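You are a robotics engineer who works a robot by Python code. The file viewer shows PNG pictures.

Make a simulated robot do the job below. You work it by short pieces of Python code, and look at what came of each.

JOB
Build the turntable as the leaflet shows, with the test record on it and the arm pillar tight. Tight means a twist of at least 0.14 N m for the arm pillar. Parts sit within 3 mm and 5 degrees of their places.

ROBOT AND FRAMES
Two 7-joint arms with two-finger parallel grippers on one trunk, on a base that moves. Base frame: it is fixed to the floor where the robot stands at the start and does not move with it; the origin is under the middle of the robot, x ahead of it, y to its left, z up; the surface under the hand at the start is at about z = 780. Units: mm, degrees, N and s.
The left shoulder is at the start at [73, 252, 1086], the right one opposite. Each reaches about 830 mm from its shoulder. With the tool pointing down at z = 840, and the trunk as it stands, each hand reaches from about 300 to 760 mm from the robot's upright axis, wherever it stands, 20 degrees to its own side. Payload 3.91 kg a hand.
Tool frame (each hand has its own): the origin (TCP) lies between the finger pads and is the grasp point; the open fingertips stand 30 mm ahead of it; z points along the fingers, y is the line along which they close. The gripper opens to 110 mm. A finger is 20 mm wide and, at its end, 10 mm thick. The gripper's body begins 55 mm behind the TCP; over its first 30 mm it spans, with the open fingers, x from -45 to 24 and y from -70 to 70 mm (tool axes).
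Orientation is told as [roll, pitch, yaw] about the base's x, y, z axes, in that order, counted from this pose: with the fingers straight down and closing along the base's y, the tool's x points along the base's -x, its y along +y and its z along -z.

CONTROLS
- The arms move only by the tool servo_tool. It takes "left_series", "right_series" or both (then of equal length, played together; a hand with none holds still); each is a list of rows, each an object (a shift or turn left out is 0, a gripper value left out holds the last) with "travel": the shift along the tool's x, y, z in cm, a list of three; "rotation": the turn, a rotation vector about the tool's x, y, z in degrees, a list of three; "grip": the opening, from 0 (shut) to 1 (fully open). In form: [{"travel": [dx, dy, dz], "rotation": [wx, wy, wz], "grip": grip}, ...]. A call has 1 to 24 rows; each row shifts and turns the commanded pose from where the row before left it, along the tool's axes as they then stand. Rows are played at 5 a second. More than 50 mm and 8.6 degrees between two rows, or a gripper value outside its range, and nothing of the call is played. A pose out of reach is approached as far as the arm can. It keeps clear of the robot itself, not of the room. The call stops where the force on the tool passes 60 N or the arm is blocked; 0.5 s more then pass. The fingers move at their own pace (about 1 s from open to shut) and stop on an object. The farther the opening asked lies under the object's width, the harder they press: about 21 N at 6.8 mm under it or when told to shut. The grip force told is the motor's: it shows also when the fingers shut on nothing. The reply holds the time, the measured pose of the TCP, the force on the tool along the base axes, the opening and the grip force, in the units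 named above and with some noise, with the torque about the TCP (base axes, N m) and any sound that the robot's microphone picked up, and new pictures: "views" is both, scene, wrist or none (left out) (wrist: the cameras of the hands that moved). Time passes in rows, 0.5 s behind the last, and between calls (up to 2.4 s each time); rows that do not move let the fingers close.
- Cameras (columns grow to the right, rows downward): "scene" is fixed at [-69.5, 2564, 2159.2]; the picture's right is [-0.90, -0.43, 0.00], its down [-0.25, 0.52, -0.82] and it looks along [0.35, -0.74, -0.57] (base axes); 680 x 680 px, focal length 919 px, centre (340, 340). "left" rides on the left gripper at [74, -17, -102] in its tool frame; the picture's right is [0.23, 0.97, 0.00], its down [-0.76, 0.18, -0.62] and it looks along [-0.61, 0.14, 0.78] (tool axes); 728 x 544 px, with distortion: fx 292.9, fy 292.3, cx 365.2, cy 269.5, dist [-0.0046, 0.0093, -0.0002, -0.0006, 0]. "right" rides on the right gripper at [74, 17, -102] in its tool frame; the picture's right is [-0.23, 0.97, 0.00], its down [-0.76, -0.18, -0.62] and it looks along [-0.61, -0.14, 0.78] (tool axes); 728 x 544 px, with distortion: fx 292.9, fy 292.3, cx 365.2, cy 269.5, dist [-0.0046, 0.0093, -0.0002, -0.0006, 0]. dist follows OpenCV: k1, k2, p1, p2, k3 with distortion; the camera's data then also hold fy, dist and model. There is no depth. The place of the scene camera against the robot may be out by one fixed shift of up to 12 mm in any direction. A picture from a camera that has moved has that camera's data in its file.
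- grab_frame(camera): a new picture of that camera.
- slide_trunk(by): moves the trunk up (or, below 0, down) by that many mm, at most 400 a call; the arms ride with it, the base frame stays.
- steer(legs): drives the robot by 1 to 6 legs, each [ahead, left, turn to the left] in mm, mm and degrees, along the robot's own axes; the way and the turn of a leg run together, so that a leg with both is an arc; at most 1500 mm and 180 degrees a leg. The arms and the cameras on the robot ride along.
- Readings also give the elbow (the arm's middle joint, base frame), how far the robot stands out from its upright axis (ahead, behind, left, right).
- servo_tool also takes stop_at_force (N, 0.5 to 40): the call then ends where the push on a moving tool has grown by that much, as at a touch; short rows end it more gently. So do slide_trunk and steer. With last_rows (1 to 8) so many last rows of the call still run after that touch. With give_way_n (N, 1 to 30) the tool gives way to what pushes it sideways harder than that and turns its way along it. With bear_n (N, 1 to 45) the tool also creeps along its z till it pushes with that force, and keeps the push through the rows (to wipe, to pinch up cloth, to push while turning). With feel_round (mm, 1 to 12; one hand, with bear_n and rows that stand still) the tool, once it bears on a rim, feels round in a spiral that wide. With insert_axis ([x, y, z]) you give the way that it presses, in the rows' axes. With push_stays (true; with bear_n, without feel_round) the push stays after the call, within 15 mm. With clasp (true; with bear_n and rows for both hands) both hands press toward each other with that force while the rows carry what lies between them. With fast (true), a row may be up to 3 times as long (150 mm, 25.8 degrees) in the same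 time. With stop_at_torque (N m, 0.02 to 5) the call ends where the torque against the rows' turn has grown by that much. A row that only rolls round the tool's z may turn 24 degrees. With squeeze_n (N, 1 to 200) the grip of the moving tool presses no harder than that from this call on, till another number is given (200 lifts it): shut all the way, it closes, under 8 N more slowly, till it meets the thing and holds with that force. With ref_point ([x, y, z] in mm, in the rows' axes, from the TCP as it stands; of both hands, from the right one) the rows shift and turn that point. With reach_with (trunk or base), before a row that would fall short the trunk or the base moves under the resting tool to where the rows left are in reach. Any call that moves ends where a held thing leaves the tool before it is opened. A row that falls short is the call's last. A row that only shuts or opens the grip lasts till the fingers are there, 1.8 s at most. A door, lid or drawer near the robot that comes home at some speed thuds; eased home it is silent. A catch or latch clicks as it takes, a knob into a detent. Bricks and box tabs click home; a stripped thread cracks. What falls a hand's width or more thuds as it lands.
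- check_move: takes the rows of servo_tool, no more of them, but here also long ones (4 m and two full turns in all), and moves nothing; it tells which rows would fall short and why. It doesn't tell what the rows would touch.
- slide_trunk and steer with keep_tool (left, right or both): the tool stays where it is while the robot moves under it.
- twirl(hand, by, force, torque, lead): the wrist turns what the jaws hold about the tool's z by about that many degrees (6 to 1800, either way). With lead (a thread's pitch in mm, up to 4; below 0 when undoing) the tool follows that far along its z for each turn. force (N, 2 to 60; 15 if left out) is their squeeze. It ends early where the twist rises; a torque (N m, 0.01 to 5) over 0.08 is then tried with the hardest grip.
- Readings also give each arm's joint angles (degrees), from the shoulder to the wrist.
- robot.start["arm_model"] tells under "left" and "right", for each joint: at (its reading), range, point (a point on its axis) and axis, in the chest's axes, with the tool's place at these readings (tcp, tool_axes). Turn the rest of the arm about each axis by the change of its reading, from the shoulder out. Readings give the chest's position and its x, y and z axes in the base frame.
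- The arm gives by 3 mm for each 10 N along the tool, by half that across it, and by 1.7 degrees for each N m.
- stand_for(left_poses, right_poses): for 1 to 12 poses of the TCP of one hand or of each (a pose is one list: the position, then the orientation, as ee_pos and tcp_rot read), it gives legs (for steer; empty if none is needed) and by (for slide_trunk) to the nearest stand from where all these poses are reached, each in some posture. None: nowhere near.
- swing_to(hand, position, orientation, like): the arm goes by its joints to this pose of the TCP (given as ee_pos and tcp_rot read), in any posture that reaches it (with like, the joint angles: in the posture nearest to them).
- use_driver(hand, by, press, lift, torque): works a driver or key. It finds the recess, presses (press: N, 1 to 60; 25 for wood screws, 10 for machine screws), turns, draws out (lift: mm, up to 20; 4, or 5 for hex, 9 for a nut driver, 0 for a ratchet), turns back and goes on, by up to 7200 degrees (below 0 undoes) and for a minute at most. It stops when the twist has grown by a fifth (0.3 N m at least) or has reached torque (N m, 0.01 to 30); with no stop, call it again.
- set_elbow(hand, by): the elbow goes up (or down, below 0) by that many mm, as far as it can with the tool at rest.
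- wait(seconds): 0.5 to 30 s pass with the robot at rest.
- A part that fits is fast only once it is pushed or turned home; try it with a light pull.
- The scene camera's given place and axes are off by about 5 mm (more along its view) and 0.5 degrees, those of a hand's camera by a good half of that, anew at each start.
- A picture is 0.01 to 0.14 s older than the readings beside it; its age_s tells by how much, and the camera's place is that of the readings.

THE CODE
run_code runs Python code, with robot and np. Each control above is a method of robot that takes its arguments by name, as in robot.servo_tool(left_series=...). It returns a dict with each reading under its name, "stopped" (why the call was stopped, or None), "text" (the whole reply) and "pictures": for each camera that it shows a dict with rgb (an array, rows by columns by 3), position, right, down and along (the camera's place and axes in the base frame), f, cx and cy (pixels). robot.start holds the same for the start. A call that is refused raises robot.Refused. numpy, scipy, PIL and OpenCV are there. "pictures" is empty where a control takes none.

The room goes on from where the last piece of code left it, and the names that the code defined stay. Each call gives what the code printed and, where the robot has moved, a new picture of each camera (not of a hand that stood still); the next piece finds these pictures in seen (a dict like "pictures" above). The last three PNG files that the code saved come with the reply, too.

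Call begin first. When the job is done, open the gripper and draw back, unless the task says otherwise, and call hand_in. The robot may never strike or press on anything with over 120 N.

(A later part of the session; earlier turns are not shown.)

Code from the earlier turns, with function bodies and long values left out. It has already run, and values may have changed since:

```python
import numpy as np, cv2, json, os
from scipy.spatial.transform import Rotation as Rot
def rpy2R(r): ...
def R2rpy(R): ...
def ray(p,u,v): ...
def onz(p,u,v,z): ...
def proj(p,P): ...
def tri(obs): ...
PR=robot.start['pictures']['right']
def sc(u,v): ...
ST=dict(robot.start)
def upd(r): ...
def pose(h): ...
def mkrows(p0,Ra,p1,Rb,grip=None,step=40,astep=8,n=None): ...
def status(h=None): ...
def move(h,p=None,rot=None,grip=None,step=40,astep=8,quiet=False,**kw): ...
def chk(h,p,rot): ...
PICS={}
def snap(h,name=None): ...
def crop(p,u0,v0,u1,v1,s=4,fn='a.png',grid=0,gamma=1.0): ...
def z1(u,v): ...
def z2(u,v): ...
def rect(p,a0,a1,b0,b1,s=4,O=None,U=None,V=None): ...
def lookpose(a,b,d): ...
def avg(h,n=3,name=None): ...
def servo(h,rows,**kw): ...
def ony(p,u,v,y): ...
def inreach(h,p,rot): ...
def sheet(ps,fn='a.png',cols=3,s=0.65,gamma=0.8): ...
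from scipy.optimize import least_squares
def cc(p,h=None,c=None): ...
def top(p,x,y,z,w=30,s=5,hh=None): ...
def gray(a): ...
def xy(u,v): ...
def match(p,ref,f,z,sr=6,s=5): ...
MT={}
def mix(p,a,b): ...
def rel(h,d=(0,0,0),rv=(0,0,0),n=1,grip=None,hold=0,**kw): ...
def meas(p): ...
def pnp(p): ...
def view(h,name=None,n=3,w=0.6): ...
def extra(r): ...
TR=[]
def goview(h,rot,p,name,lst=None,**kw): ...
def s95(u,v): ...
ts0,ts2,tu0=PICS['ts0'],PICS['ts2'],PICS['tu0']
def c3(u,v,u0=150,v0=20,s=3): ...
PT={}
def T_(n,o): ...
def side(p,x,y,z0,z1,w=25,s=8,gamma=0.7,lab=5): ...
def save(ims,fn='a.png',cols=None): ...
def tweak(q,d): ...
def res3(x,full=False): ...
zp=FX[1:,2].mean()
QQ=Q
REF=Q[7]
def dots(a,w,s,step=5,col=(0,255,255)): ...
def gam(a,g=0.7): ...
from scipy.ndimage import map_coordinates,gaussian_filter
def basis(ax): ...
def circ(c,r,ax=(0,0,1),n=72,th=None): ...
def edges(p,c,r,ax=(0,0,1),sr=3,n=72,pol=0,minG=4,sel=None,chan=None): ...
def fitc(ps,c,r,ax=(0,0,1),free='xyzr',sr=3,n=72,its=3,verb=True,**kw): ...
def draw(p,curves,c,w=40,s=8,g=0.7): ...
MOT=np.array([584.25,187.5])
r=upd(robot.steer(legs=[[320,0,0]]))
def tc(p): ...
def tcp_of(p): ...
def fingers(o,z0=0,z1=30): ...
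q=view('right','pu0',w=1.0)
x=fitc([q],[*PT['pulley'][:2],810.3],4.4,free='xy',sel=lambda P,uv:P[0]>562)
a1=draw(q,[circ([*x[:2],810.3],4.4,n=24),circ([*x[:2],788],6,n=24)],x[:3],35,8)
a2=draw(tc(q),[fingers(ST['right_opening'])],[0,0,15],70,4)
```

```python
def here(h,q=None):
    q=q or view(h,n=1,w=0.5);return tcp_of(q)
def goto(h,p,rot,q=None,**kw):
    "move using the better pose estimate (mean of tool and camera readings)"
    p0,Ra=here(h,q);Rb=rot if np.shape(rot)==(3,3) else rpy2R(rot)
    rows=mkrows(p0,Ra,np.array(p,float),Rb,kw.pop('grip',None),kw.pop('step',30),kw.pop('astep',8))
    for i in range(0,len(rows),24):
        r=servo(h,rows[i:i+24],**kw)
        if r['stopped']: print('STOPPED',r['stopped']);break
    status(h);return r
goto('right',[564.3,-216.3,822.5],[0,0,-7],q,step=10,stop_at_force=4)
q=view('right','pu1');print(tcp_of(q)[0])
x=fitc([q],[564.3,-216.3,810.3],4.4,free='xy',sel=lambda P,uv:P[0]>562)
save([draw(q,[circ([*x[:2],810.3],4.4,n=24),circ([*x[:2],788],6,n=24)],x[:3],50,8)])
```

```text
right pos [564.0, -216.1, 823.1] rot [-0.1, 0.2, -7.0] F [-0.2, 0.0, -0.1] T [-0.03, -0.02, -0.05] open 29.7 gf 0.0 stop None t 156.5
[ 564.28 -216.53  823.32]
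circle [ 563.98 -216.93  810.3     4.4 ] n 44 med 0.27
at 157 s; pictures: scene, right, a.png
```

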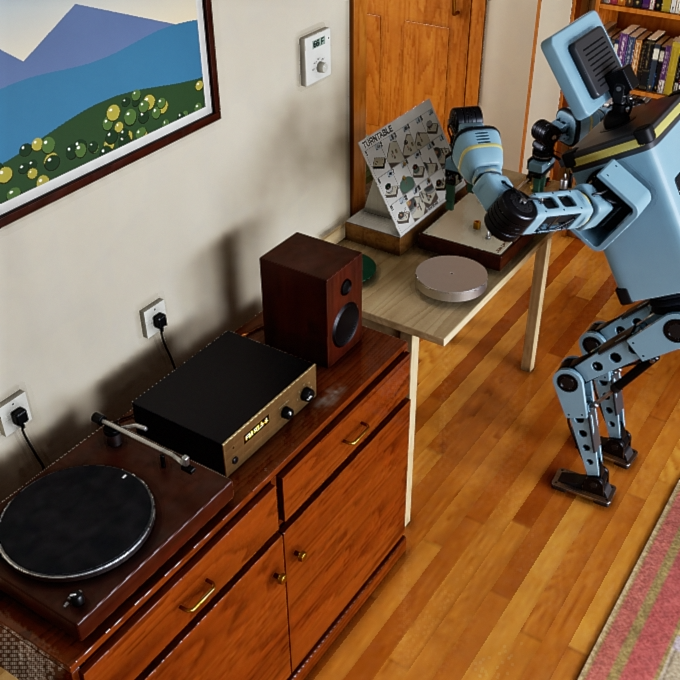

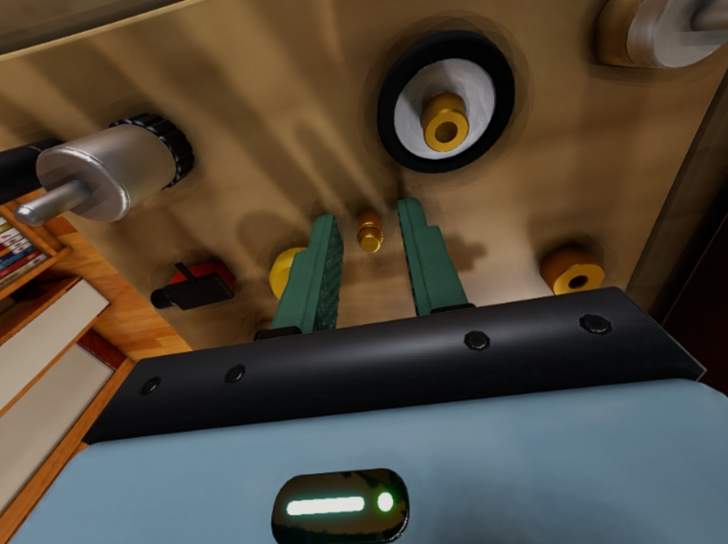

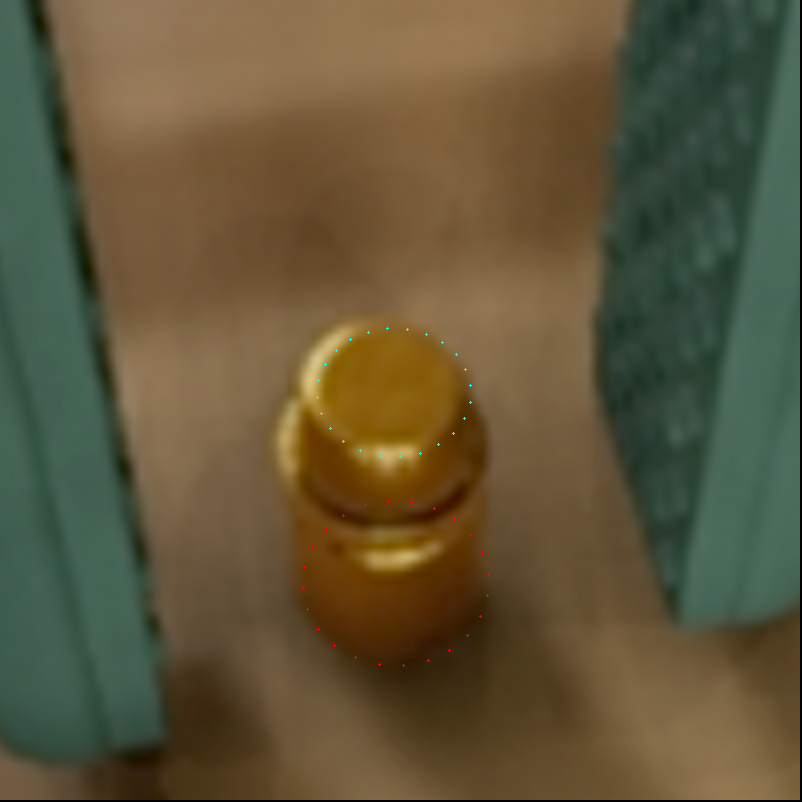

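```python
def grip(h,mm=None,sq=None,hold=2):
    kw={} if sq is None else {'squeeze_n':sq}
    r=servo(h,[{'grip':0.0 if not mm else mm/110}]+[{}]*hold,**kw);status(h);return r
rel('right',(0,0,-1))
grip('right',0,8);grip('right',0,200)
q0=view('right','pu2');print(tcp_of(q0)[0])
rel('right',(0,0,30),n=4);status('right')
rel('right',(0,0,90),n=4);status('right')
q=view('right','pu3')
cv=[circ([0,0,12],4.4,n=24),circ([0,0,34.3],6,n=24)]
save([draw(tc(q0),cv,[0,0,22],35,8),draw(tc(q),cv,[0,0,22],35,8)])
```

```text
right pos [562.0, -216.3, 821.7] rot [0.0, 0.1, -7.0] F [0.3, 0.2, 0.1] T [0.0, -0.02, 0.01] open 12.1 gf 7.9 stop None t 159.5
right pos [562.0, -216.3, 821.7] rot [0.0, 0.1, -7.0] F [0.5, 0.3, -0.1] T [-0.01, 0.03, -0.01] open 11.7 gf 20.6 stop None t 160.2
[ 563.1  -216.75  821.73]
right pos [563.4, -216.0, 852.6] rot [0.0, 0.1, -7.0] F [0.1, 0.4, 0.2] T [0.0, 0.04, 0.02] open 11.7 gf 20.9 stop None t 162.1
right pos [563.5, -214.9, 942.7] rot [0.0, 0.1, -7.0] F [-0.1, 0.0, 0.1] T [0.0, 0.02, 0.0] open 11.7 gf 20.6 stop None t 163.4
at 164 s; pictures: scene, right, a.png
```

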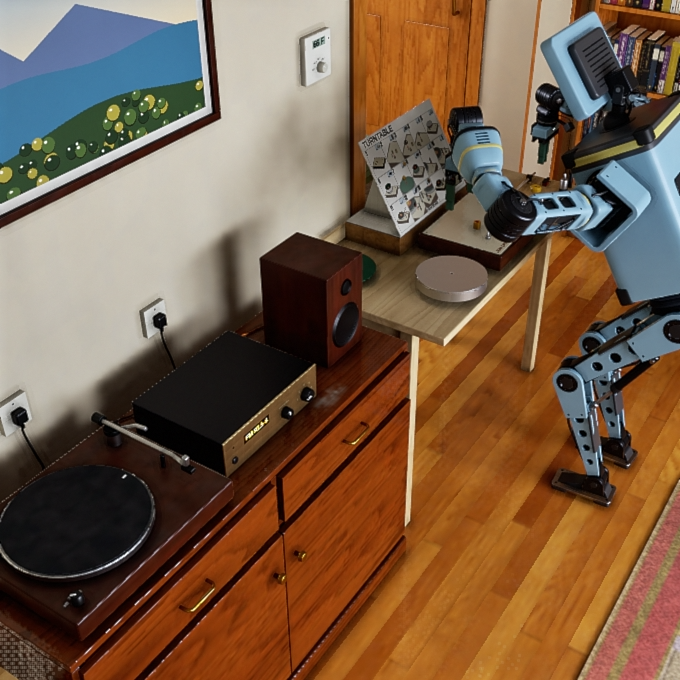

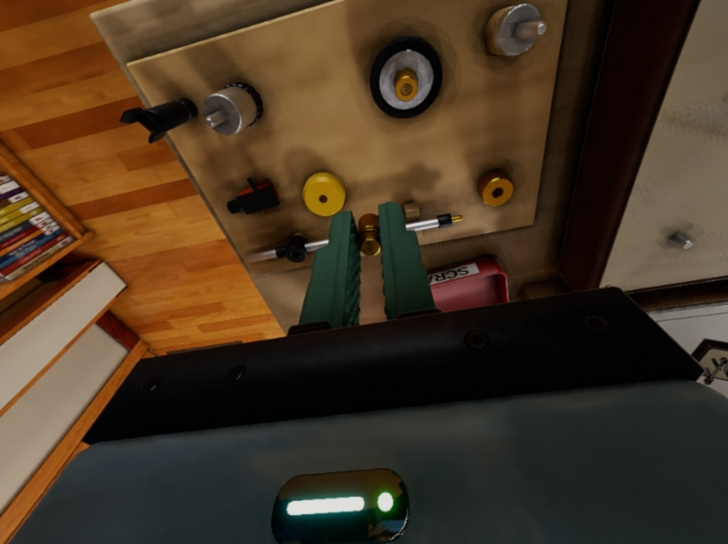

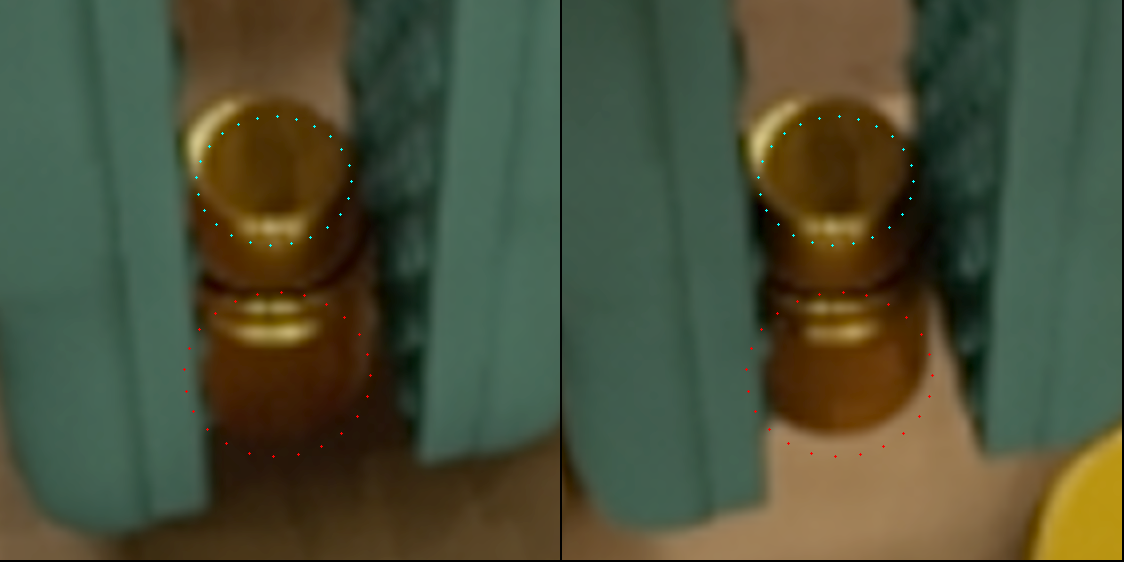

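```python
t=tc(q)
xb=fitc([t],[-1.2,0,33.9],5.9,free='xy',sel=lambda P,uv:P[0]>0.5,pol=1)
xt=fitc([t],[-1.2,0,11.6],4.5,free='xy',sel=lambda P,uv:P[0]<-2.5)
# plinth-based camera refinement
PF=[(584.25,187.5,16,16),(542.5,263,18,10),(538.3,229,16,10),(537,211,14,10),(526.9,103,12,10),(524.9,78,16,10)]
def match2(p,ref,f,z,sr=5,s=5):
    x,y,w,hh=f
    Tm=gray(top(ref,x,y,z,w,s,hh));I=gray(top(p,x,y,z,w+sr,s,hh+sr))
    m=cv2.matchTemplate(I,Tm,cv2.TM_CCOEFF_NORMED);_,mx,_,(i,j)=cv2.minMaxLoc(m)
    if i in(0,m.shape[1]-1) or j in(0,m.shape[0]-1): return None,0
    di=.5*(m[j,i-1]-m[j,i+1])/(m[j,i-1]-2*m[j,i]+m[j,i+1]);dj=.5*(m[j-1,i]-m[j+1,i])/(m[j-1,i]-2*m[j,i]+m[j+1,i])
    X=[x-((j+dj)/s-sr),y-((i+di)/s-sr),z]
    cs=proj(p,[[X[0]+a*hh,X[1]+b*w,z] for a in(-1,1) for b in(-1,1)])
    if cs.min()<1 or cs[:,0].max()>726: return None,0
    return proj(p,X),mx
def locate(p,use=None,thr=0.88,verb=True,fe=None,rf=None):
    fe=fe or PF;rf=rf or REF
    q=p
    for it in range(2):
        o=[]
        for j,f in enumerate(fe):
            if use is not None and j not in use: continue
            z=840.2 if (j==0 and fe is PF) else zp
            uv,mx=match2(q,rf,f,z)
            if uv is not None and mx>thr:o.append((j,np.array([f[0],f[1],z]),uv))
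        if not o: print('locate: nothing');return p
        def f_(d): 
            qq=tweak(p,d);return np.r_[np.concatenate([proj(qq,X)-uv for j,X,uv in o])/.1,d[:3]/.6,d[3:]/.08]
        s=least_squares(f_,np.zeros(6),loss='soft_l1',f_scale=2);q=tweak(p,s.x)
    if verb: print('locate',[a[0] for a in o],s.x,'res px',round(float(s.fun[:-6].std()*.1),2))
    return q
move('right',[MOT[0]-1,MOT[1],945],[0,0,25])
goto('right',[MOT[0]-1,MOT[1]-.5,905],[0,0,25],step=15)
q=locate(view('right','pu4'));P,R=tcp_of(q);print(P,R2rpy(R),'pulley bottom',P+R@xb[:3])
save([draw(q,[circ([*MOT,840.2],11.7,n=36),circ([*MOT,854],1.7,n=12)],[*MOT,860],50,8)])
```

```text
circle [-1.11 -0.04 33.9   5.9 ] n 29 med 0.04
circle [-0.63 -0.4  11.6   4.5 ] n 26 med 0.17
right pos [585.7, 187.8, 945.1] rot [-0.1, 0.1, 25.0] F [-0.5, 1.2, 0.1] T [0.01, -0.03, 0.01] open 11.7 gf 21.2 stop None t 166.6
right pos [581.7, 186.2, 904.2] rot [-0.1, 0.1, 25.0] F [0.5, 0.6, -0.9] T [-0.02, 0.01, 0.0] open 11.7 gf 20.8 stop None t 168.0
locate [1, 2, 3, 4] [ 0.12  0.01  0.36 -0.02 -0.01 -0.06] res px 0.02
[582.2  185.75 904.78] [-0.09  0.08 24.93] pulley bottom [583.21 186.12 870.88]
at 169 s; pictures: scene, right, a.png
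```

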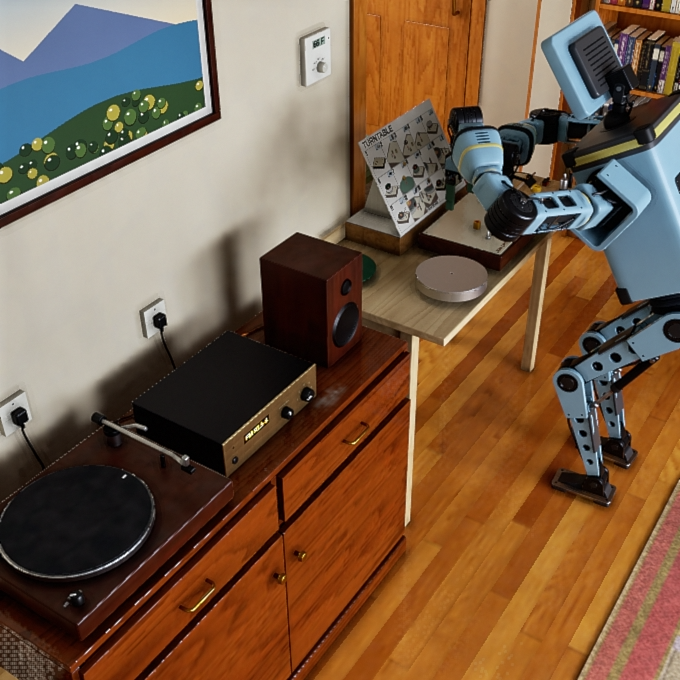

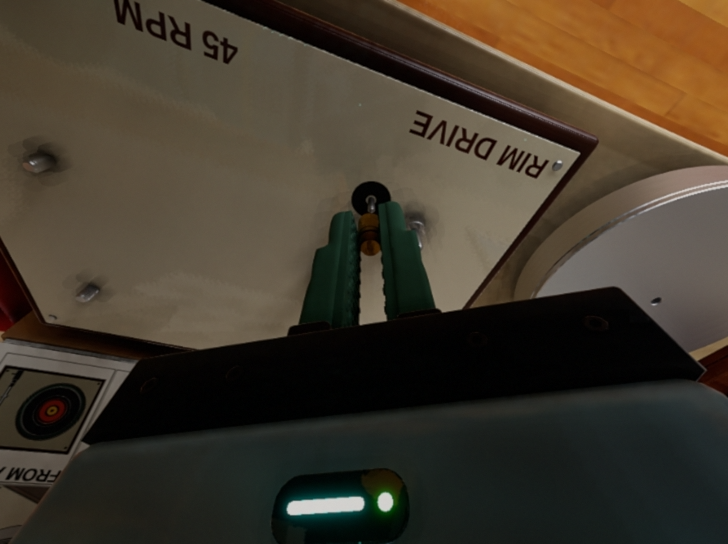

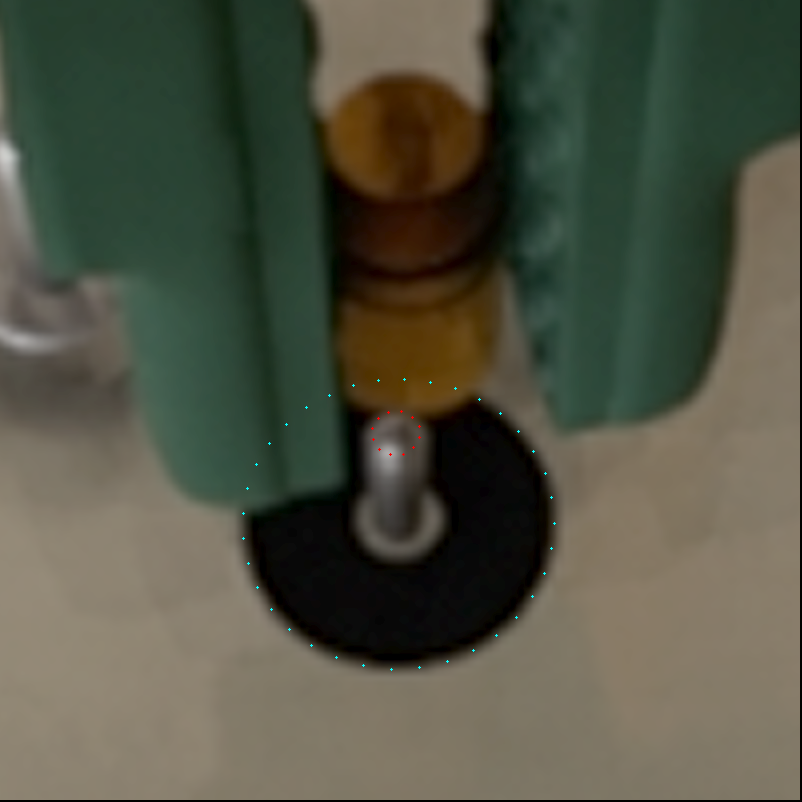

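```python
def align(h,off,target,its=3,tol=0.3,loc=locate,name=None):
    for i in range(its+1):
        q=loc(view(h,name,n=2));P,R=tcp_of(q);X=P+R@np.array(off,float);d=np.array(target)-X
        print('  part at',X,'err',d,'rpy',R2rpy(R))
        if np.linalg.norm(d[:2])<tol and abs(d[2])<1.0 or i==its: return q
        rel(h,d,n=max(1,int(np.ceil(np.linalg.norm(d)/8))))
PUL=np.array([-1.0,-0.1,33.9])
q=align('right',PUL,[*MOT,857])
def down(h,dist,f=5,step=2,axis=(0,0,-1),**kw):
    r=rel(h,np.array(axis,float)*dist,n=min(24,max(1,int(np.ceil(abs(dist)/step)))),stop_at_force=f,**kw);status(h);return r
r=down('right',10,4,1)
q=locate(view('right','pu5'));P,R=tcp_of(q);print('bottom',P+R@PUL,ST['right_ft_force'])
save([draw(q,[circ([*MOT,840.2],11.7,n=36)],[*MOT,860],50,8)])
```

```text
locate [1, 2, 3, 4] [ 0.13  0.02  0.37 -0.02 -0.01 -0.06] res px 0.02
  part at [583.15 186.03 870.94] err [  1.1    1.47 -13.94] rpy [-0.09  0.07 24.94]
locate [1, 2, 3] [ 0.32  0.79 -0.05  0.02 -0.01 -0.01] res px 0.02
  part at [585.44 187.2  856.41] err [-1.19  0.3   0.59] rpy [-0.05  0.07 24.95]
locate [1, 2, 3] [ 0.21  0.12  0.02  0.01 -0.01 -0.01] res px 0.01
  part at [584.1  187.69 857.42] err [ 0.15 -0.19 -0.42] rpy [-0.09  0.09 24.92]
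right pos [581.7, 187.9, 881.9] rot [-0.1, 0.0, 25.0] F [3.2, -0.4, 1.1] T [0.03, -0.11, 0.01] open 11.7 gf 21.1 stop None t 174.0
locate [1, 2, 3] [ 0.2  -0.76 -0.26 -0.03 -0.01 -0.06] res px 0.03
bottom [583.77 187.28 847.91] [3.0, 0.4, 0.1]
at 175 s; pictures: scene, right, a.png
```

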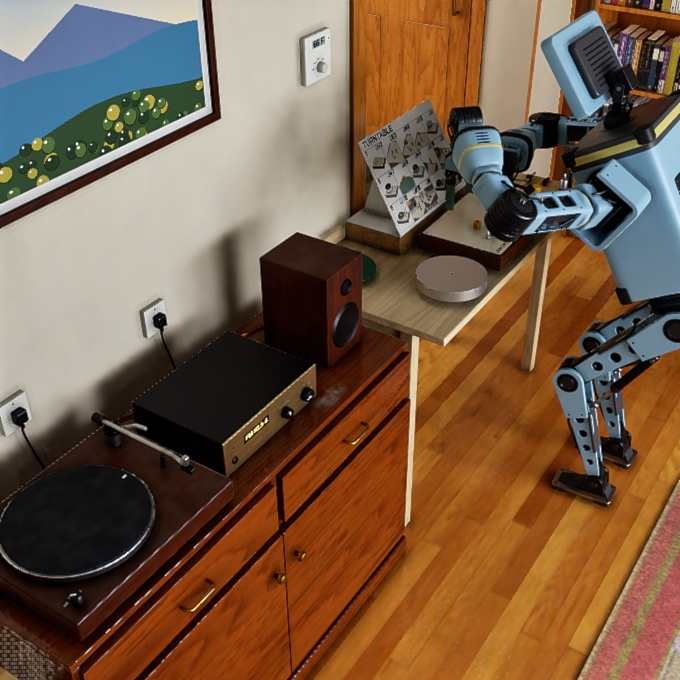

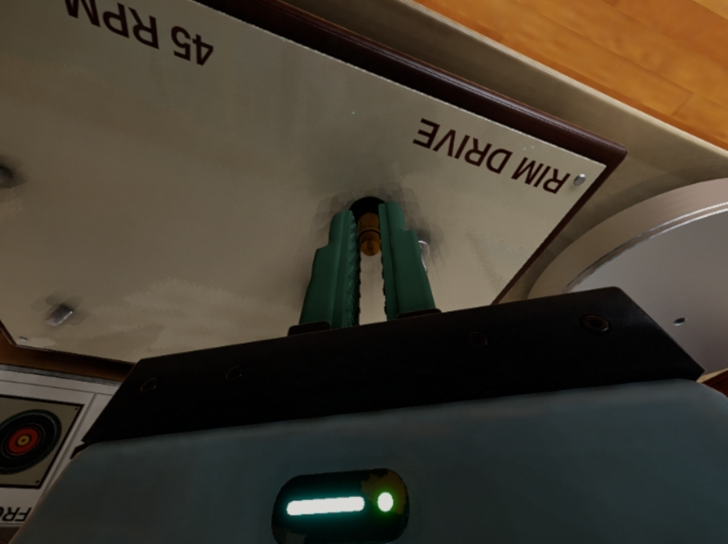

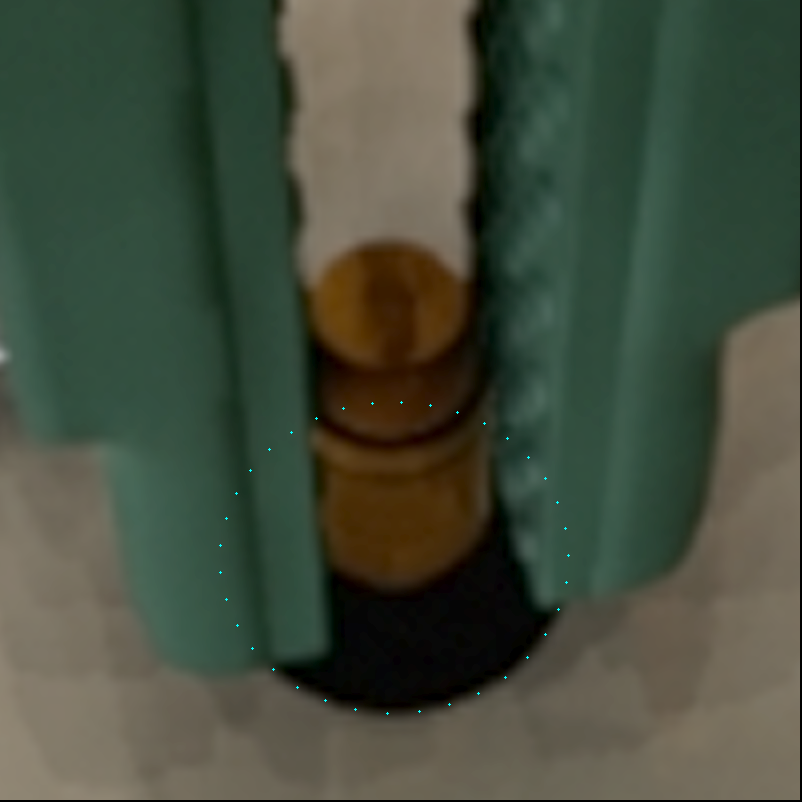

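```python
def force(h,t=0.6):
    r=upd(robot.wait(seconds=t));extra(r);return np.array(r.get(h+'_mean force',r[h+'_ft_force'])),np.array(r[h+'_ft_torque'])
rel('right',(0.5,0,0));print(force('right'))
for i in range(4):
    r=down('right',2.5,6,0.5)
    q=locate(view('right',n=1),verb=False);P,R=tcp_of(q);print('bottom',P+R@PUL,force('right'))
    if r['stopped']:break
```

```text
(array([ 0.73, -0.17,  0.21]), array([-0.02, -0.02, -0.01]))
right pos [582.5, 187.9, 878.3] rot [0.0, 0.0, 25.0] F [-0.6, -0.3, -0.5] T [-0.03, 0.01, 0.0] open 11.7 gf 20.3 stop None t 176.8
bottom [584.26 187.71 844.63] (array([-0.17, -0.06,  0.33]), array([0.  , 0.  , 0.02]))
right pos [582.2, 187.3, 876.0] rot [0.0, 0.0, 25.0] F [-0.5, -1.1, 1.3] T [-0.04, 0.01, -0.02] open 11.7 gf 21.4 stop None t 179.4
bottom [583.98 187.59 841.38] (array([ 0.19, -0.43, -0.17]), array([ 0.  , -0.05,  0.  ]))
right pos [581.8, 187.7, 873.8] rot [0.0, 0.0, 25.0] F [1.1, 0.1, -0.4] T [0.02, 0.0, -0.01] open 11.7 gf 20.9 stop None t 181.8
bottom [583.98 187.55 840.38] (array([ 0.19, -0.16, -0.35]), array([0.01, 0.  , 0.02]))
  >> heard: snap
  >> stopped in row 5 (right hand): the force on the tool changed by as much as was asked; the commanded pose now lies on the row's line, as far along as the tool got
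right pos [582.9, 187.4, 876.7] rot [0.0, -0.1, 25.0] F [1.2, -0.5, 3.6] T [-0.01, 0.01, -0.01] open 11.7 gf 21.1 stop stopped in row 5 (right hand): the force on the tool changed by as much as was asked; the commanded pose now lies on the row's line, as far along as the tool got t 184.5
bottom [584.18 187.3  842.2 ] (array([ 0.43, -0.61,  3.34]), array([-0.01, -0.01,  0.  ]))
at 186 s; pictures: scene, right
```

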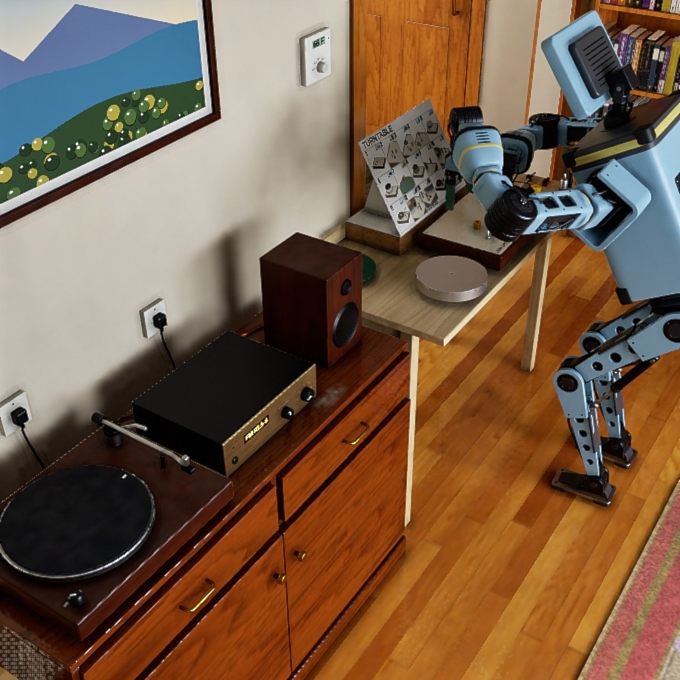

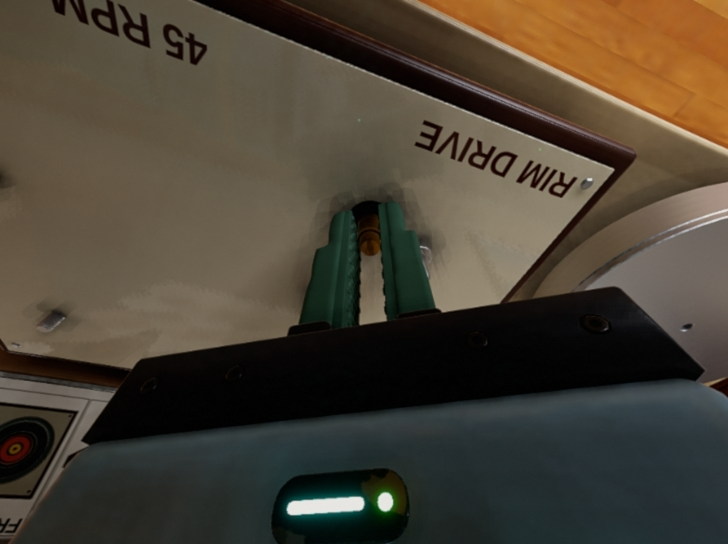

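```python
r=rel('right',(0,0,2.2),n=4,stop_at_force=6);print(force('right'))
q=locate(view('right',n=1),verb=False);P,R=tcp_of(q);print('bottom',P+R@PUL)
```

```text
(array([ 2.46,  0.59, -2.01]), array([ 0.01, -0.07,  0.01]))
bottom [584.14 187.22 842.45]
at 188 s; pictures: scene
```

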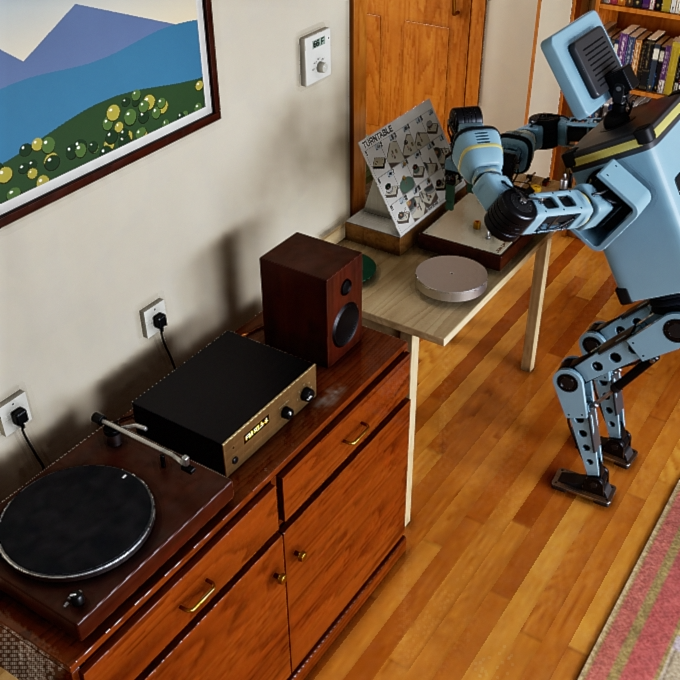

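```python
rel('right',(0,0,-0.7));grip('right',22)
rel('right',(0,0,30),n=4);q=locate(view('right','pu6'))
a1=draw(q,[circ([*MOT,842],6,n=24),circ([*MOT,864.3],4.5,n=24)],[*MOT,852],35,8)
rel('right',(0,0,45),n=2)
move('right',[530,-174,945],[0,0,-7],grip=32/110)
goto('right',[529,-175,870],[0,0,-7],step=20)
q=view('right','id0')
x=fitc([q],[529,-175,810.5],8,free='xy',sel=lambda P,uv:P[0]>526)
xw=fitc([q],[529,-175,800],25,free='xy',sel=lambda P,uv:P[0]>535,pol=1)
a2=draw(q,[circ(x[:3],8,n=24),circ(xw[:3],25,n=48)],x[:3],56,5);save([a1,a2])
```

```text
right pos [581.2, 186.0, 876.7] rot [-0.1, 0.1, 25.0] F [0.6, 0.0, 1.0] T [0.02, -0.03, 0.02] open 21.8 gf 0.1 stop None t 189.2
locate [1, 2, 3, 4] [ 0.12  0.2  -0.07  0.04 -0.01 -0.06] res px 0.02
right pos [531.9, -173.0, 944.4] rot [0.3, 0.1, -7.3] F [0.6, -0.6, -0.6] T [-0.02, -0.05, 0.02] open 31.7 gf 0.0 stop None t 194.3
right pos [529.0, -176.1, 869.8] rot [-0.3, 0.1, -6.7] F [-0.2, 0.2, -0.5] T [-0.02, 0.02, -0.01] open 31.7 gf 0.1 stop None t 196.1
circle [ 527.37 -172.54  810.5     8.  ] n 38 med 0.29
circle [ 529.88 -174.09  800.     25.  ] n 4 med 0.31
at 197 s; pictures: scene, right, a.png
```

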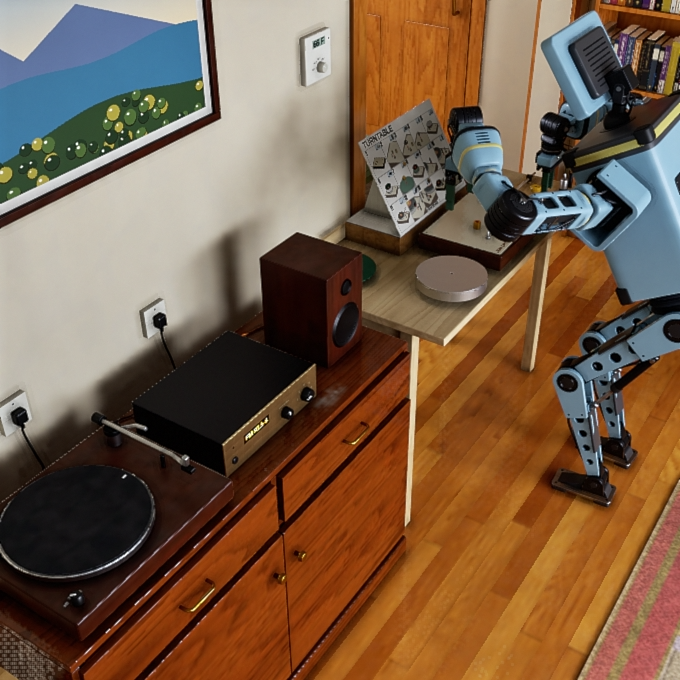

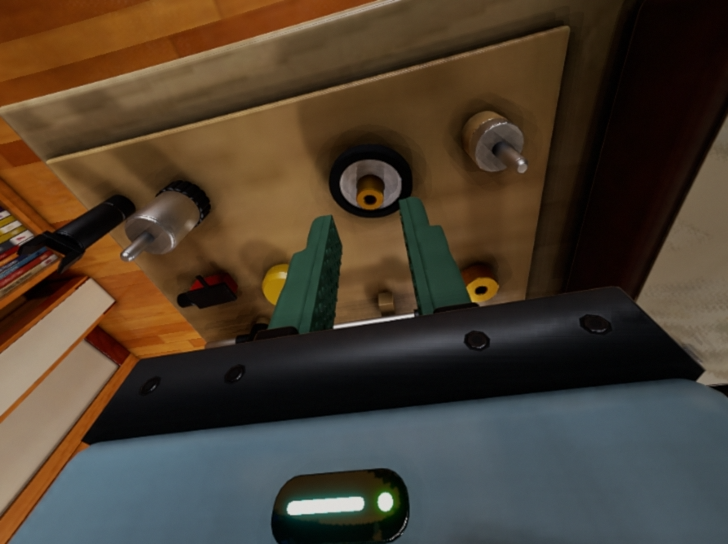

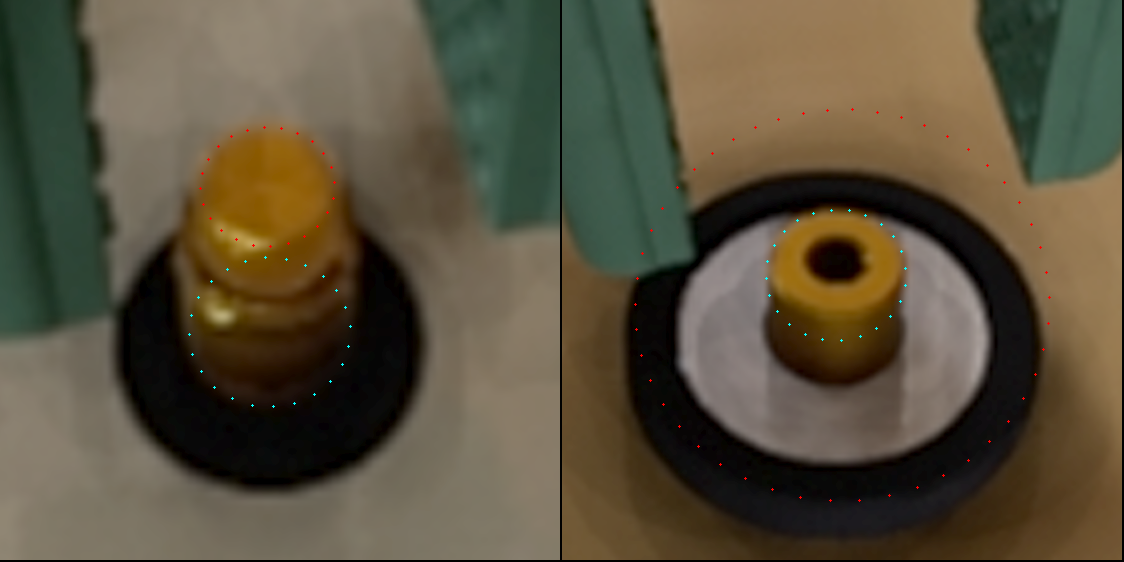

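```python
def fitc2(ps,c,r,ax,sr=4,n=72,its=4,fixr=False,verb=True,**kw):
    ax=np.array(ax,float);ax/=np.linalg.norm(ax);x=np.r_[c,r].astype(float)
    for it in range(its):
        a,b=basis(ax)
        E=[edges(p,x[:3],x[3],ax,sr if it<its-2 else 2,n,**kw) for p in ps]
        P0=circ([0,0,0],1,ax,n)
        def f(v):
            Rr=Rot.from_rotvec(v[4]*a+v[5]*b).as_matrix();P=v[:3]+(x[3] if fixr else v[3])*P0@Rr.T;o=[]
            for p,e in zip(ps,E):
                if not e: continue
                uv=proj(p,P);o+=[(uv[i]-q)@m for i,q,m in e]
            return np.r_[o,(v[3]-x[3])*1e-3]
        s=least_squares(f,np.r_[x,0,0],loss='cauchy',f_scale=.5);x=np.r_[s.x[:3],x[3] if fixr else s.x[3]];ax=Rot.from_rotvec(s.x[4]*a+s.x[5]*b).as_matrix()@ax
    if verb: print('circle',x,'axis',np.round(ax,3).tolist(),'n',len(s.fun),'med',round(float(np.median(abs(s.fun))),2))
    return x,ax
TV=[cc(p) for p in TR[:4]]+[PICS[k] for k in('pu0','pu1','pu3','id0')]
xi,axi=fitc2(TV,[526,-173,799],18.5,[0.2,0,1],sr=6,its=6,pol=-1)
xh,axh=fitc2(TV,xi[:3]+axi*11,8,axi,sr=3,its=4,chan=[1,0,-1],pol=-1,sel=lambda P,uv:P[0]>527)
cv=[circ(xi[:3],xi[3],axi,48),circ(xi[:3]+axi*11,8,axi,24),circ(xi[:3],25,axi,48)]
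save([draw(p,cv,xi[:3],56,4) for p in (TV[0],TV[2],TV[4],TV[5],cc(ts2),cc(tu0))],'a.png',3)
a=[draw(cc(p),[],xi[:3],30,7) for p in (cc(PICS['tray1'],'right'),dict(cc(PR,'right')),TV[7])];save(a,'b.png')
```

```text
circle [ 526.31 -172.97  798.37   18.6 ] axis [0.253, -0.16, 0.954] n 531 med 0.53
circle [ 529.04 -174.34  807.29    7.69] axis [0.018, -0.202, 0.979] n 320 med 0.48
Traceback (most recent call last):
  File "code41", line 22, in <module>
    a=[draw(cc(p),[],xi[:3],30,7) for p in (cc(PICS['tray1'],'right'),dict(cc(PR,'right')),TV[7])];save(a,'b.png')
            ~~^^^
  File "code18", line 8, in cc
    h=h or p['hand'];c=CAL[h] if c is None else c
           ~^^^^^^^^
KeyError: 'hand'
at 197 s; pictures: a.png
```

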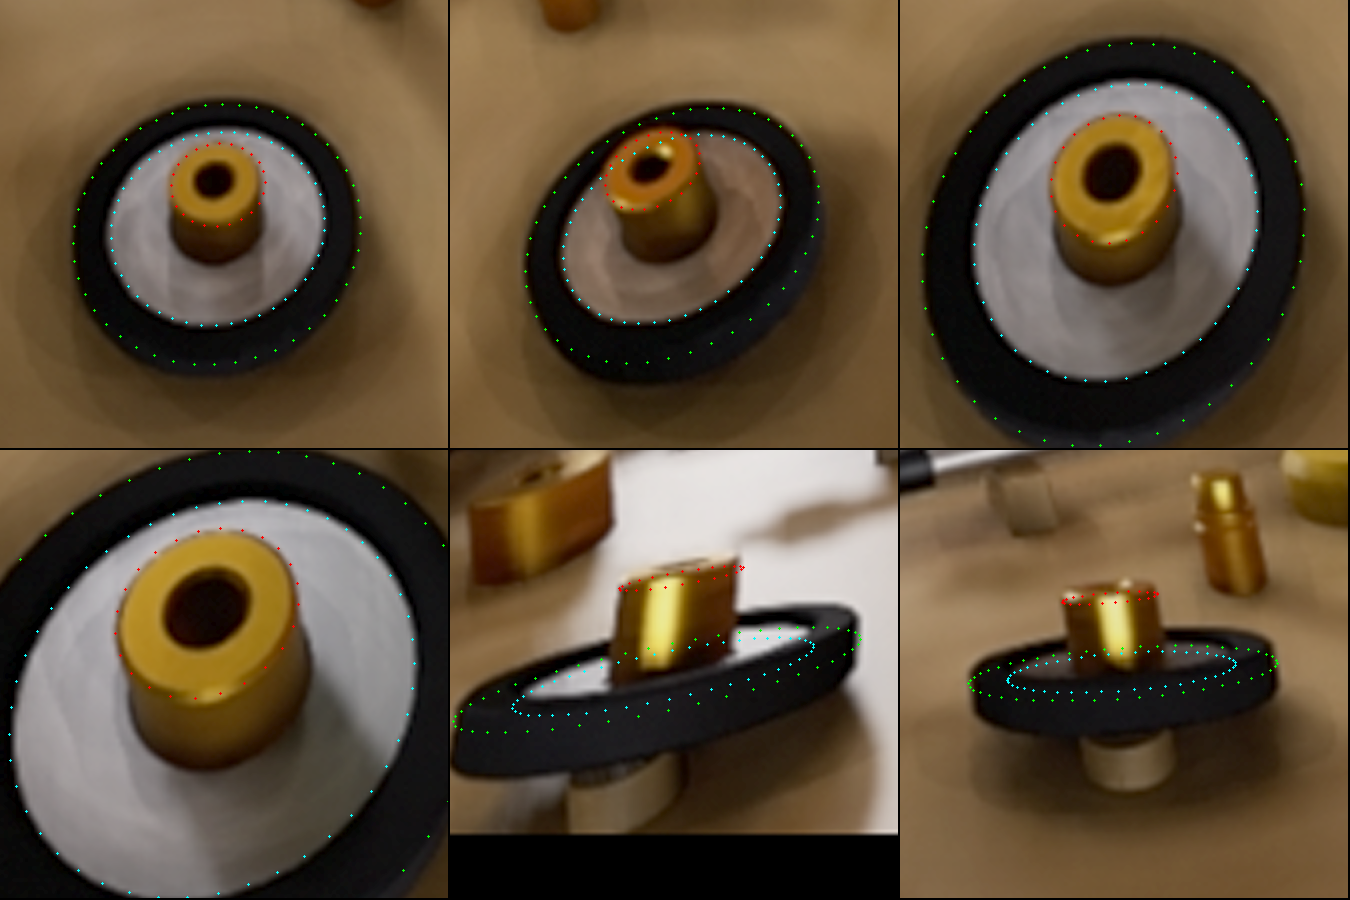

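```python
def fitmodel(ps,c,ax,model,par,free=(),sr=3,n=60,its=4,verb=True,fix=None):
    """model: list of (hname,rname,side,kw); side +1 far half, -1 near half, 0 all"""
    c=np.array(c,float);ax=np.array(ax,float);ax/=np.linalg.norm(ax);par=dict(par);free=list(free)
    val=lambda k,pr: pr[k] if isinstance(k,str) else k
    for it in range(its):
        a,b=basis(ax);P0=circ([0,0,0],1,ax,n);E=[]
        for p in ps:
            for hn,rn,sd,kw in model:
                cen=c+ax*val(hn,par);v=cen-p['position'];v-=ax*(v@ax);v/=np.linalg.norm(v);r=val(rn,par);kw=dict(kw);s2=kw.pop('sel',None)
                sel=lambda P,uv:(sd==0 or sd*((P-cen)@v)>0.15*r) and (s2 is None or s2(P,uv))
                e=edges(p,cen,r,ax,sr if it<its-2 else min(sr,1.75),n,sel=sel,**kw)
                if e:E.append((p,hn,rn,np.array([i for i,_,_ in e]),np.array([q for _,q,_ in e]),np.array([m for _,_,m in e])))
        def f(v):
            Rr=Rot.from_rotvec(v[3]*a+v[4]*b).as_matrix();pr=dict(par);pr.update(zip(free,v[5:]));o=[]
            for p,hn,rn,ii,q,m in E:
                uv=np.atleast_2d(proj(p,v[:3]+Rr@ax*val(hn,pr)+val(rn,pr)*P0[ii]@Rr.T));o.append(((uv-q)*m).sum(1))
            if fix: o.append(np.array(fix(v[:3],Rr@ax)))
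            return np.concatenate(o)
        s=least_squares(f,np.r_[c,0,0,[par[k] for k in free]],loss='cauchy',f_scale=.4)
        c=s.x[:3];ax=Rot.from_rotvec(s.x[3]*a+s.x[4]*b).as_matrix()@ax;par.update(zip(free,s.x[5:]))
    if verb: print('c',c,'axis',np.round(ax,3).tolist(),'tilt',round(float(np.degrees(np.arccos(abs(ax[2])))),1),{k:round(float(v),2) for k,v in par.items()},'n',len(s.fun),'med',round(float(np.median(abs(s.fun))),2))
    return c,ax,par
def curves(c,ax,model,par): return [circ(c+ax*(par[h] if isinstance(h,str) else h),par[r] if isinstance(r,str) else r,ax,36) for h,r,_,_ in model]
IM=[(0,'rb',0,dict(pol=1)),(0,'rh',1,dict(chan=[1,0,-1],pol=-1)),('ht','rt',1,dict(pol=1)),('hb','rt',-1,dict(pol=1)),('ht','ri',-1,dict(pol=-1)),('hd','ri',1,dict(pol=-1))]
IP=dict(rb=3.4,rh=8,ht=-9.5,rt=25,hb=-17,ri=18.6,hd=-11)
ci,axi,IP=fitmodel(TV+[cc(ts0)],xi[:3]+axi*11,axi,IM,IP,list(IP),its=5)
cv=curves(ci,axi,IM,IP)
save([draw(p,cv,xi[:3],56,4) for p in (TV[0],TV[2],TV[4],TV[7],cc(ts2),cc(tu0))],'a.png',3)
```

```text
c [ 529.13 -174.34  810.63] axis [0.234, -0.125, 0.964] tilt 15.4 {'rb': 3.67, 'rh': 7.35, 'ht': -11.29, 'rt': 24.91, 'hb': -16.47, 'ri': 18.73, 'hd': -12.99} n 1453 med 0.5
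at 197 s; pictures: a.png
```

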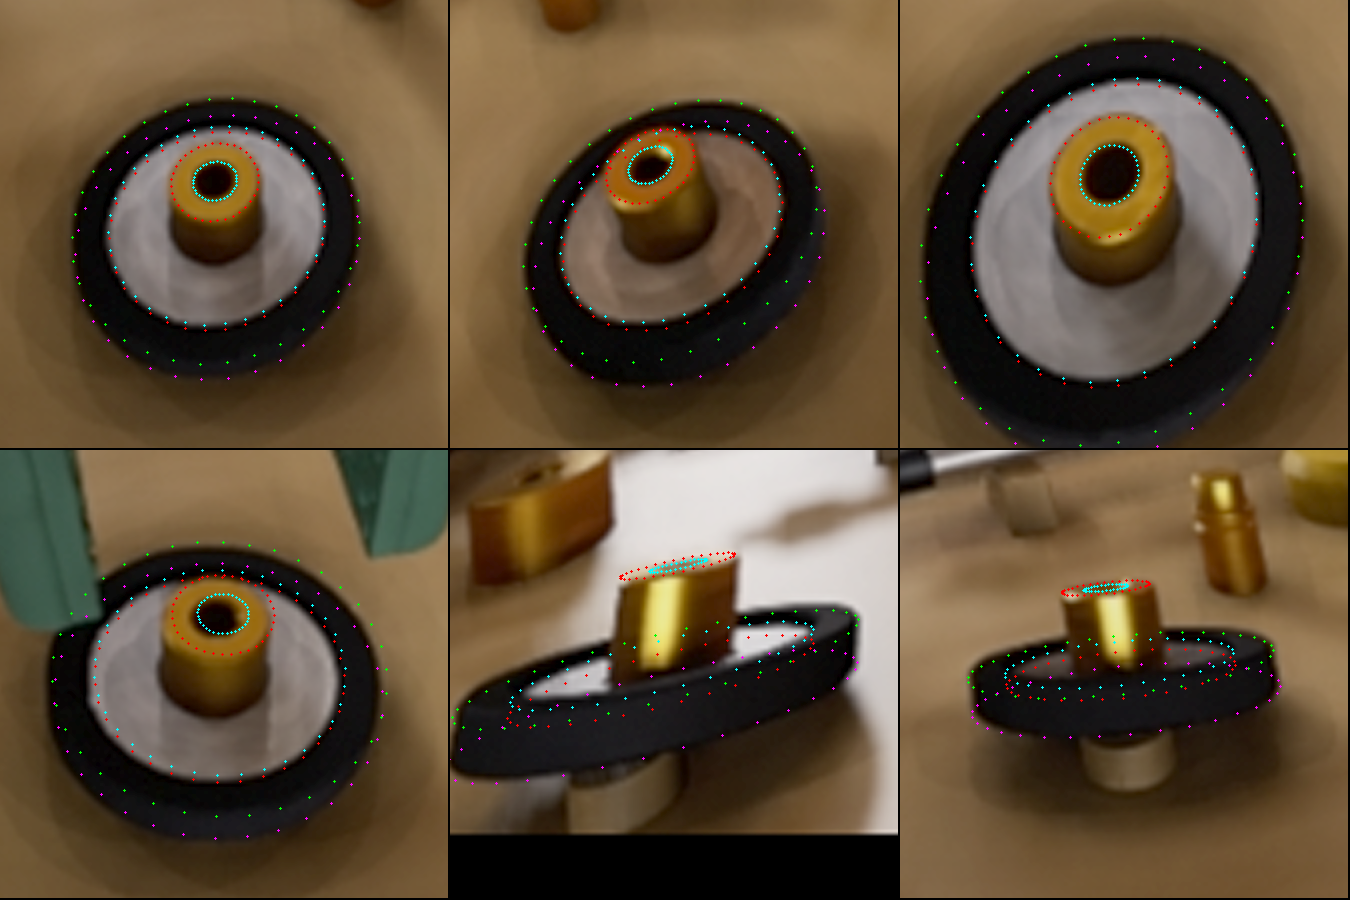

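```python
def Rz_to(z,yaw):
    z=np.array(z,float);z/=np.linalg.norm(z);y0=rpy2R([0,0,yaw])[:,1];x=np.cross(y0,z);x/=np.linalg.norm(x);return np.stack([x,np.cross(z,x),z],1)
Rg=Rz_to(-axi,-7);print(R2rpy(Rg))
goto('right',ci+axi*50,Rg,step=10)
q=view('right','id1')
c1,a1,_=fitmodel([q],ci,axi,IM,IP,fix=lambda c,a:[(c[2]-810.6)*5])
P,R=tcp_of(q);print(R.T@(c1-P),R.T@a1)
save([draw(q,curves(c1,a1,IM,IP),c1,60,6)])
```

```text
[ 5.5  14.38 -7.  ]
right pos [538.1, -183.1, 859.0] rot [5.6, 14.3, -6.9] F [-0.5, 0.1, -0.6] T [0.01, 0.0, 0.0] open 31.7 gf 0.0 stop None t 198.0
c [ 528.13 -174.2   810.57] axis [0.229, -0.126, 0.965] tilt 15.2 {'rb': 3.67, 'rh': 7.35, 'ht': -11.29, 'rt': 24.91, 'hb': -16.47, 'ri': 18.73, 'hd': -12.99} n 183 med 0.15
[-0.64  1.26 50.16] [ 0.  0. -1.]
at 199 s; pictures: scene, right, a.png
```

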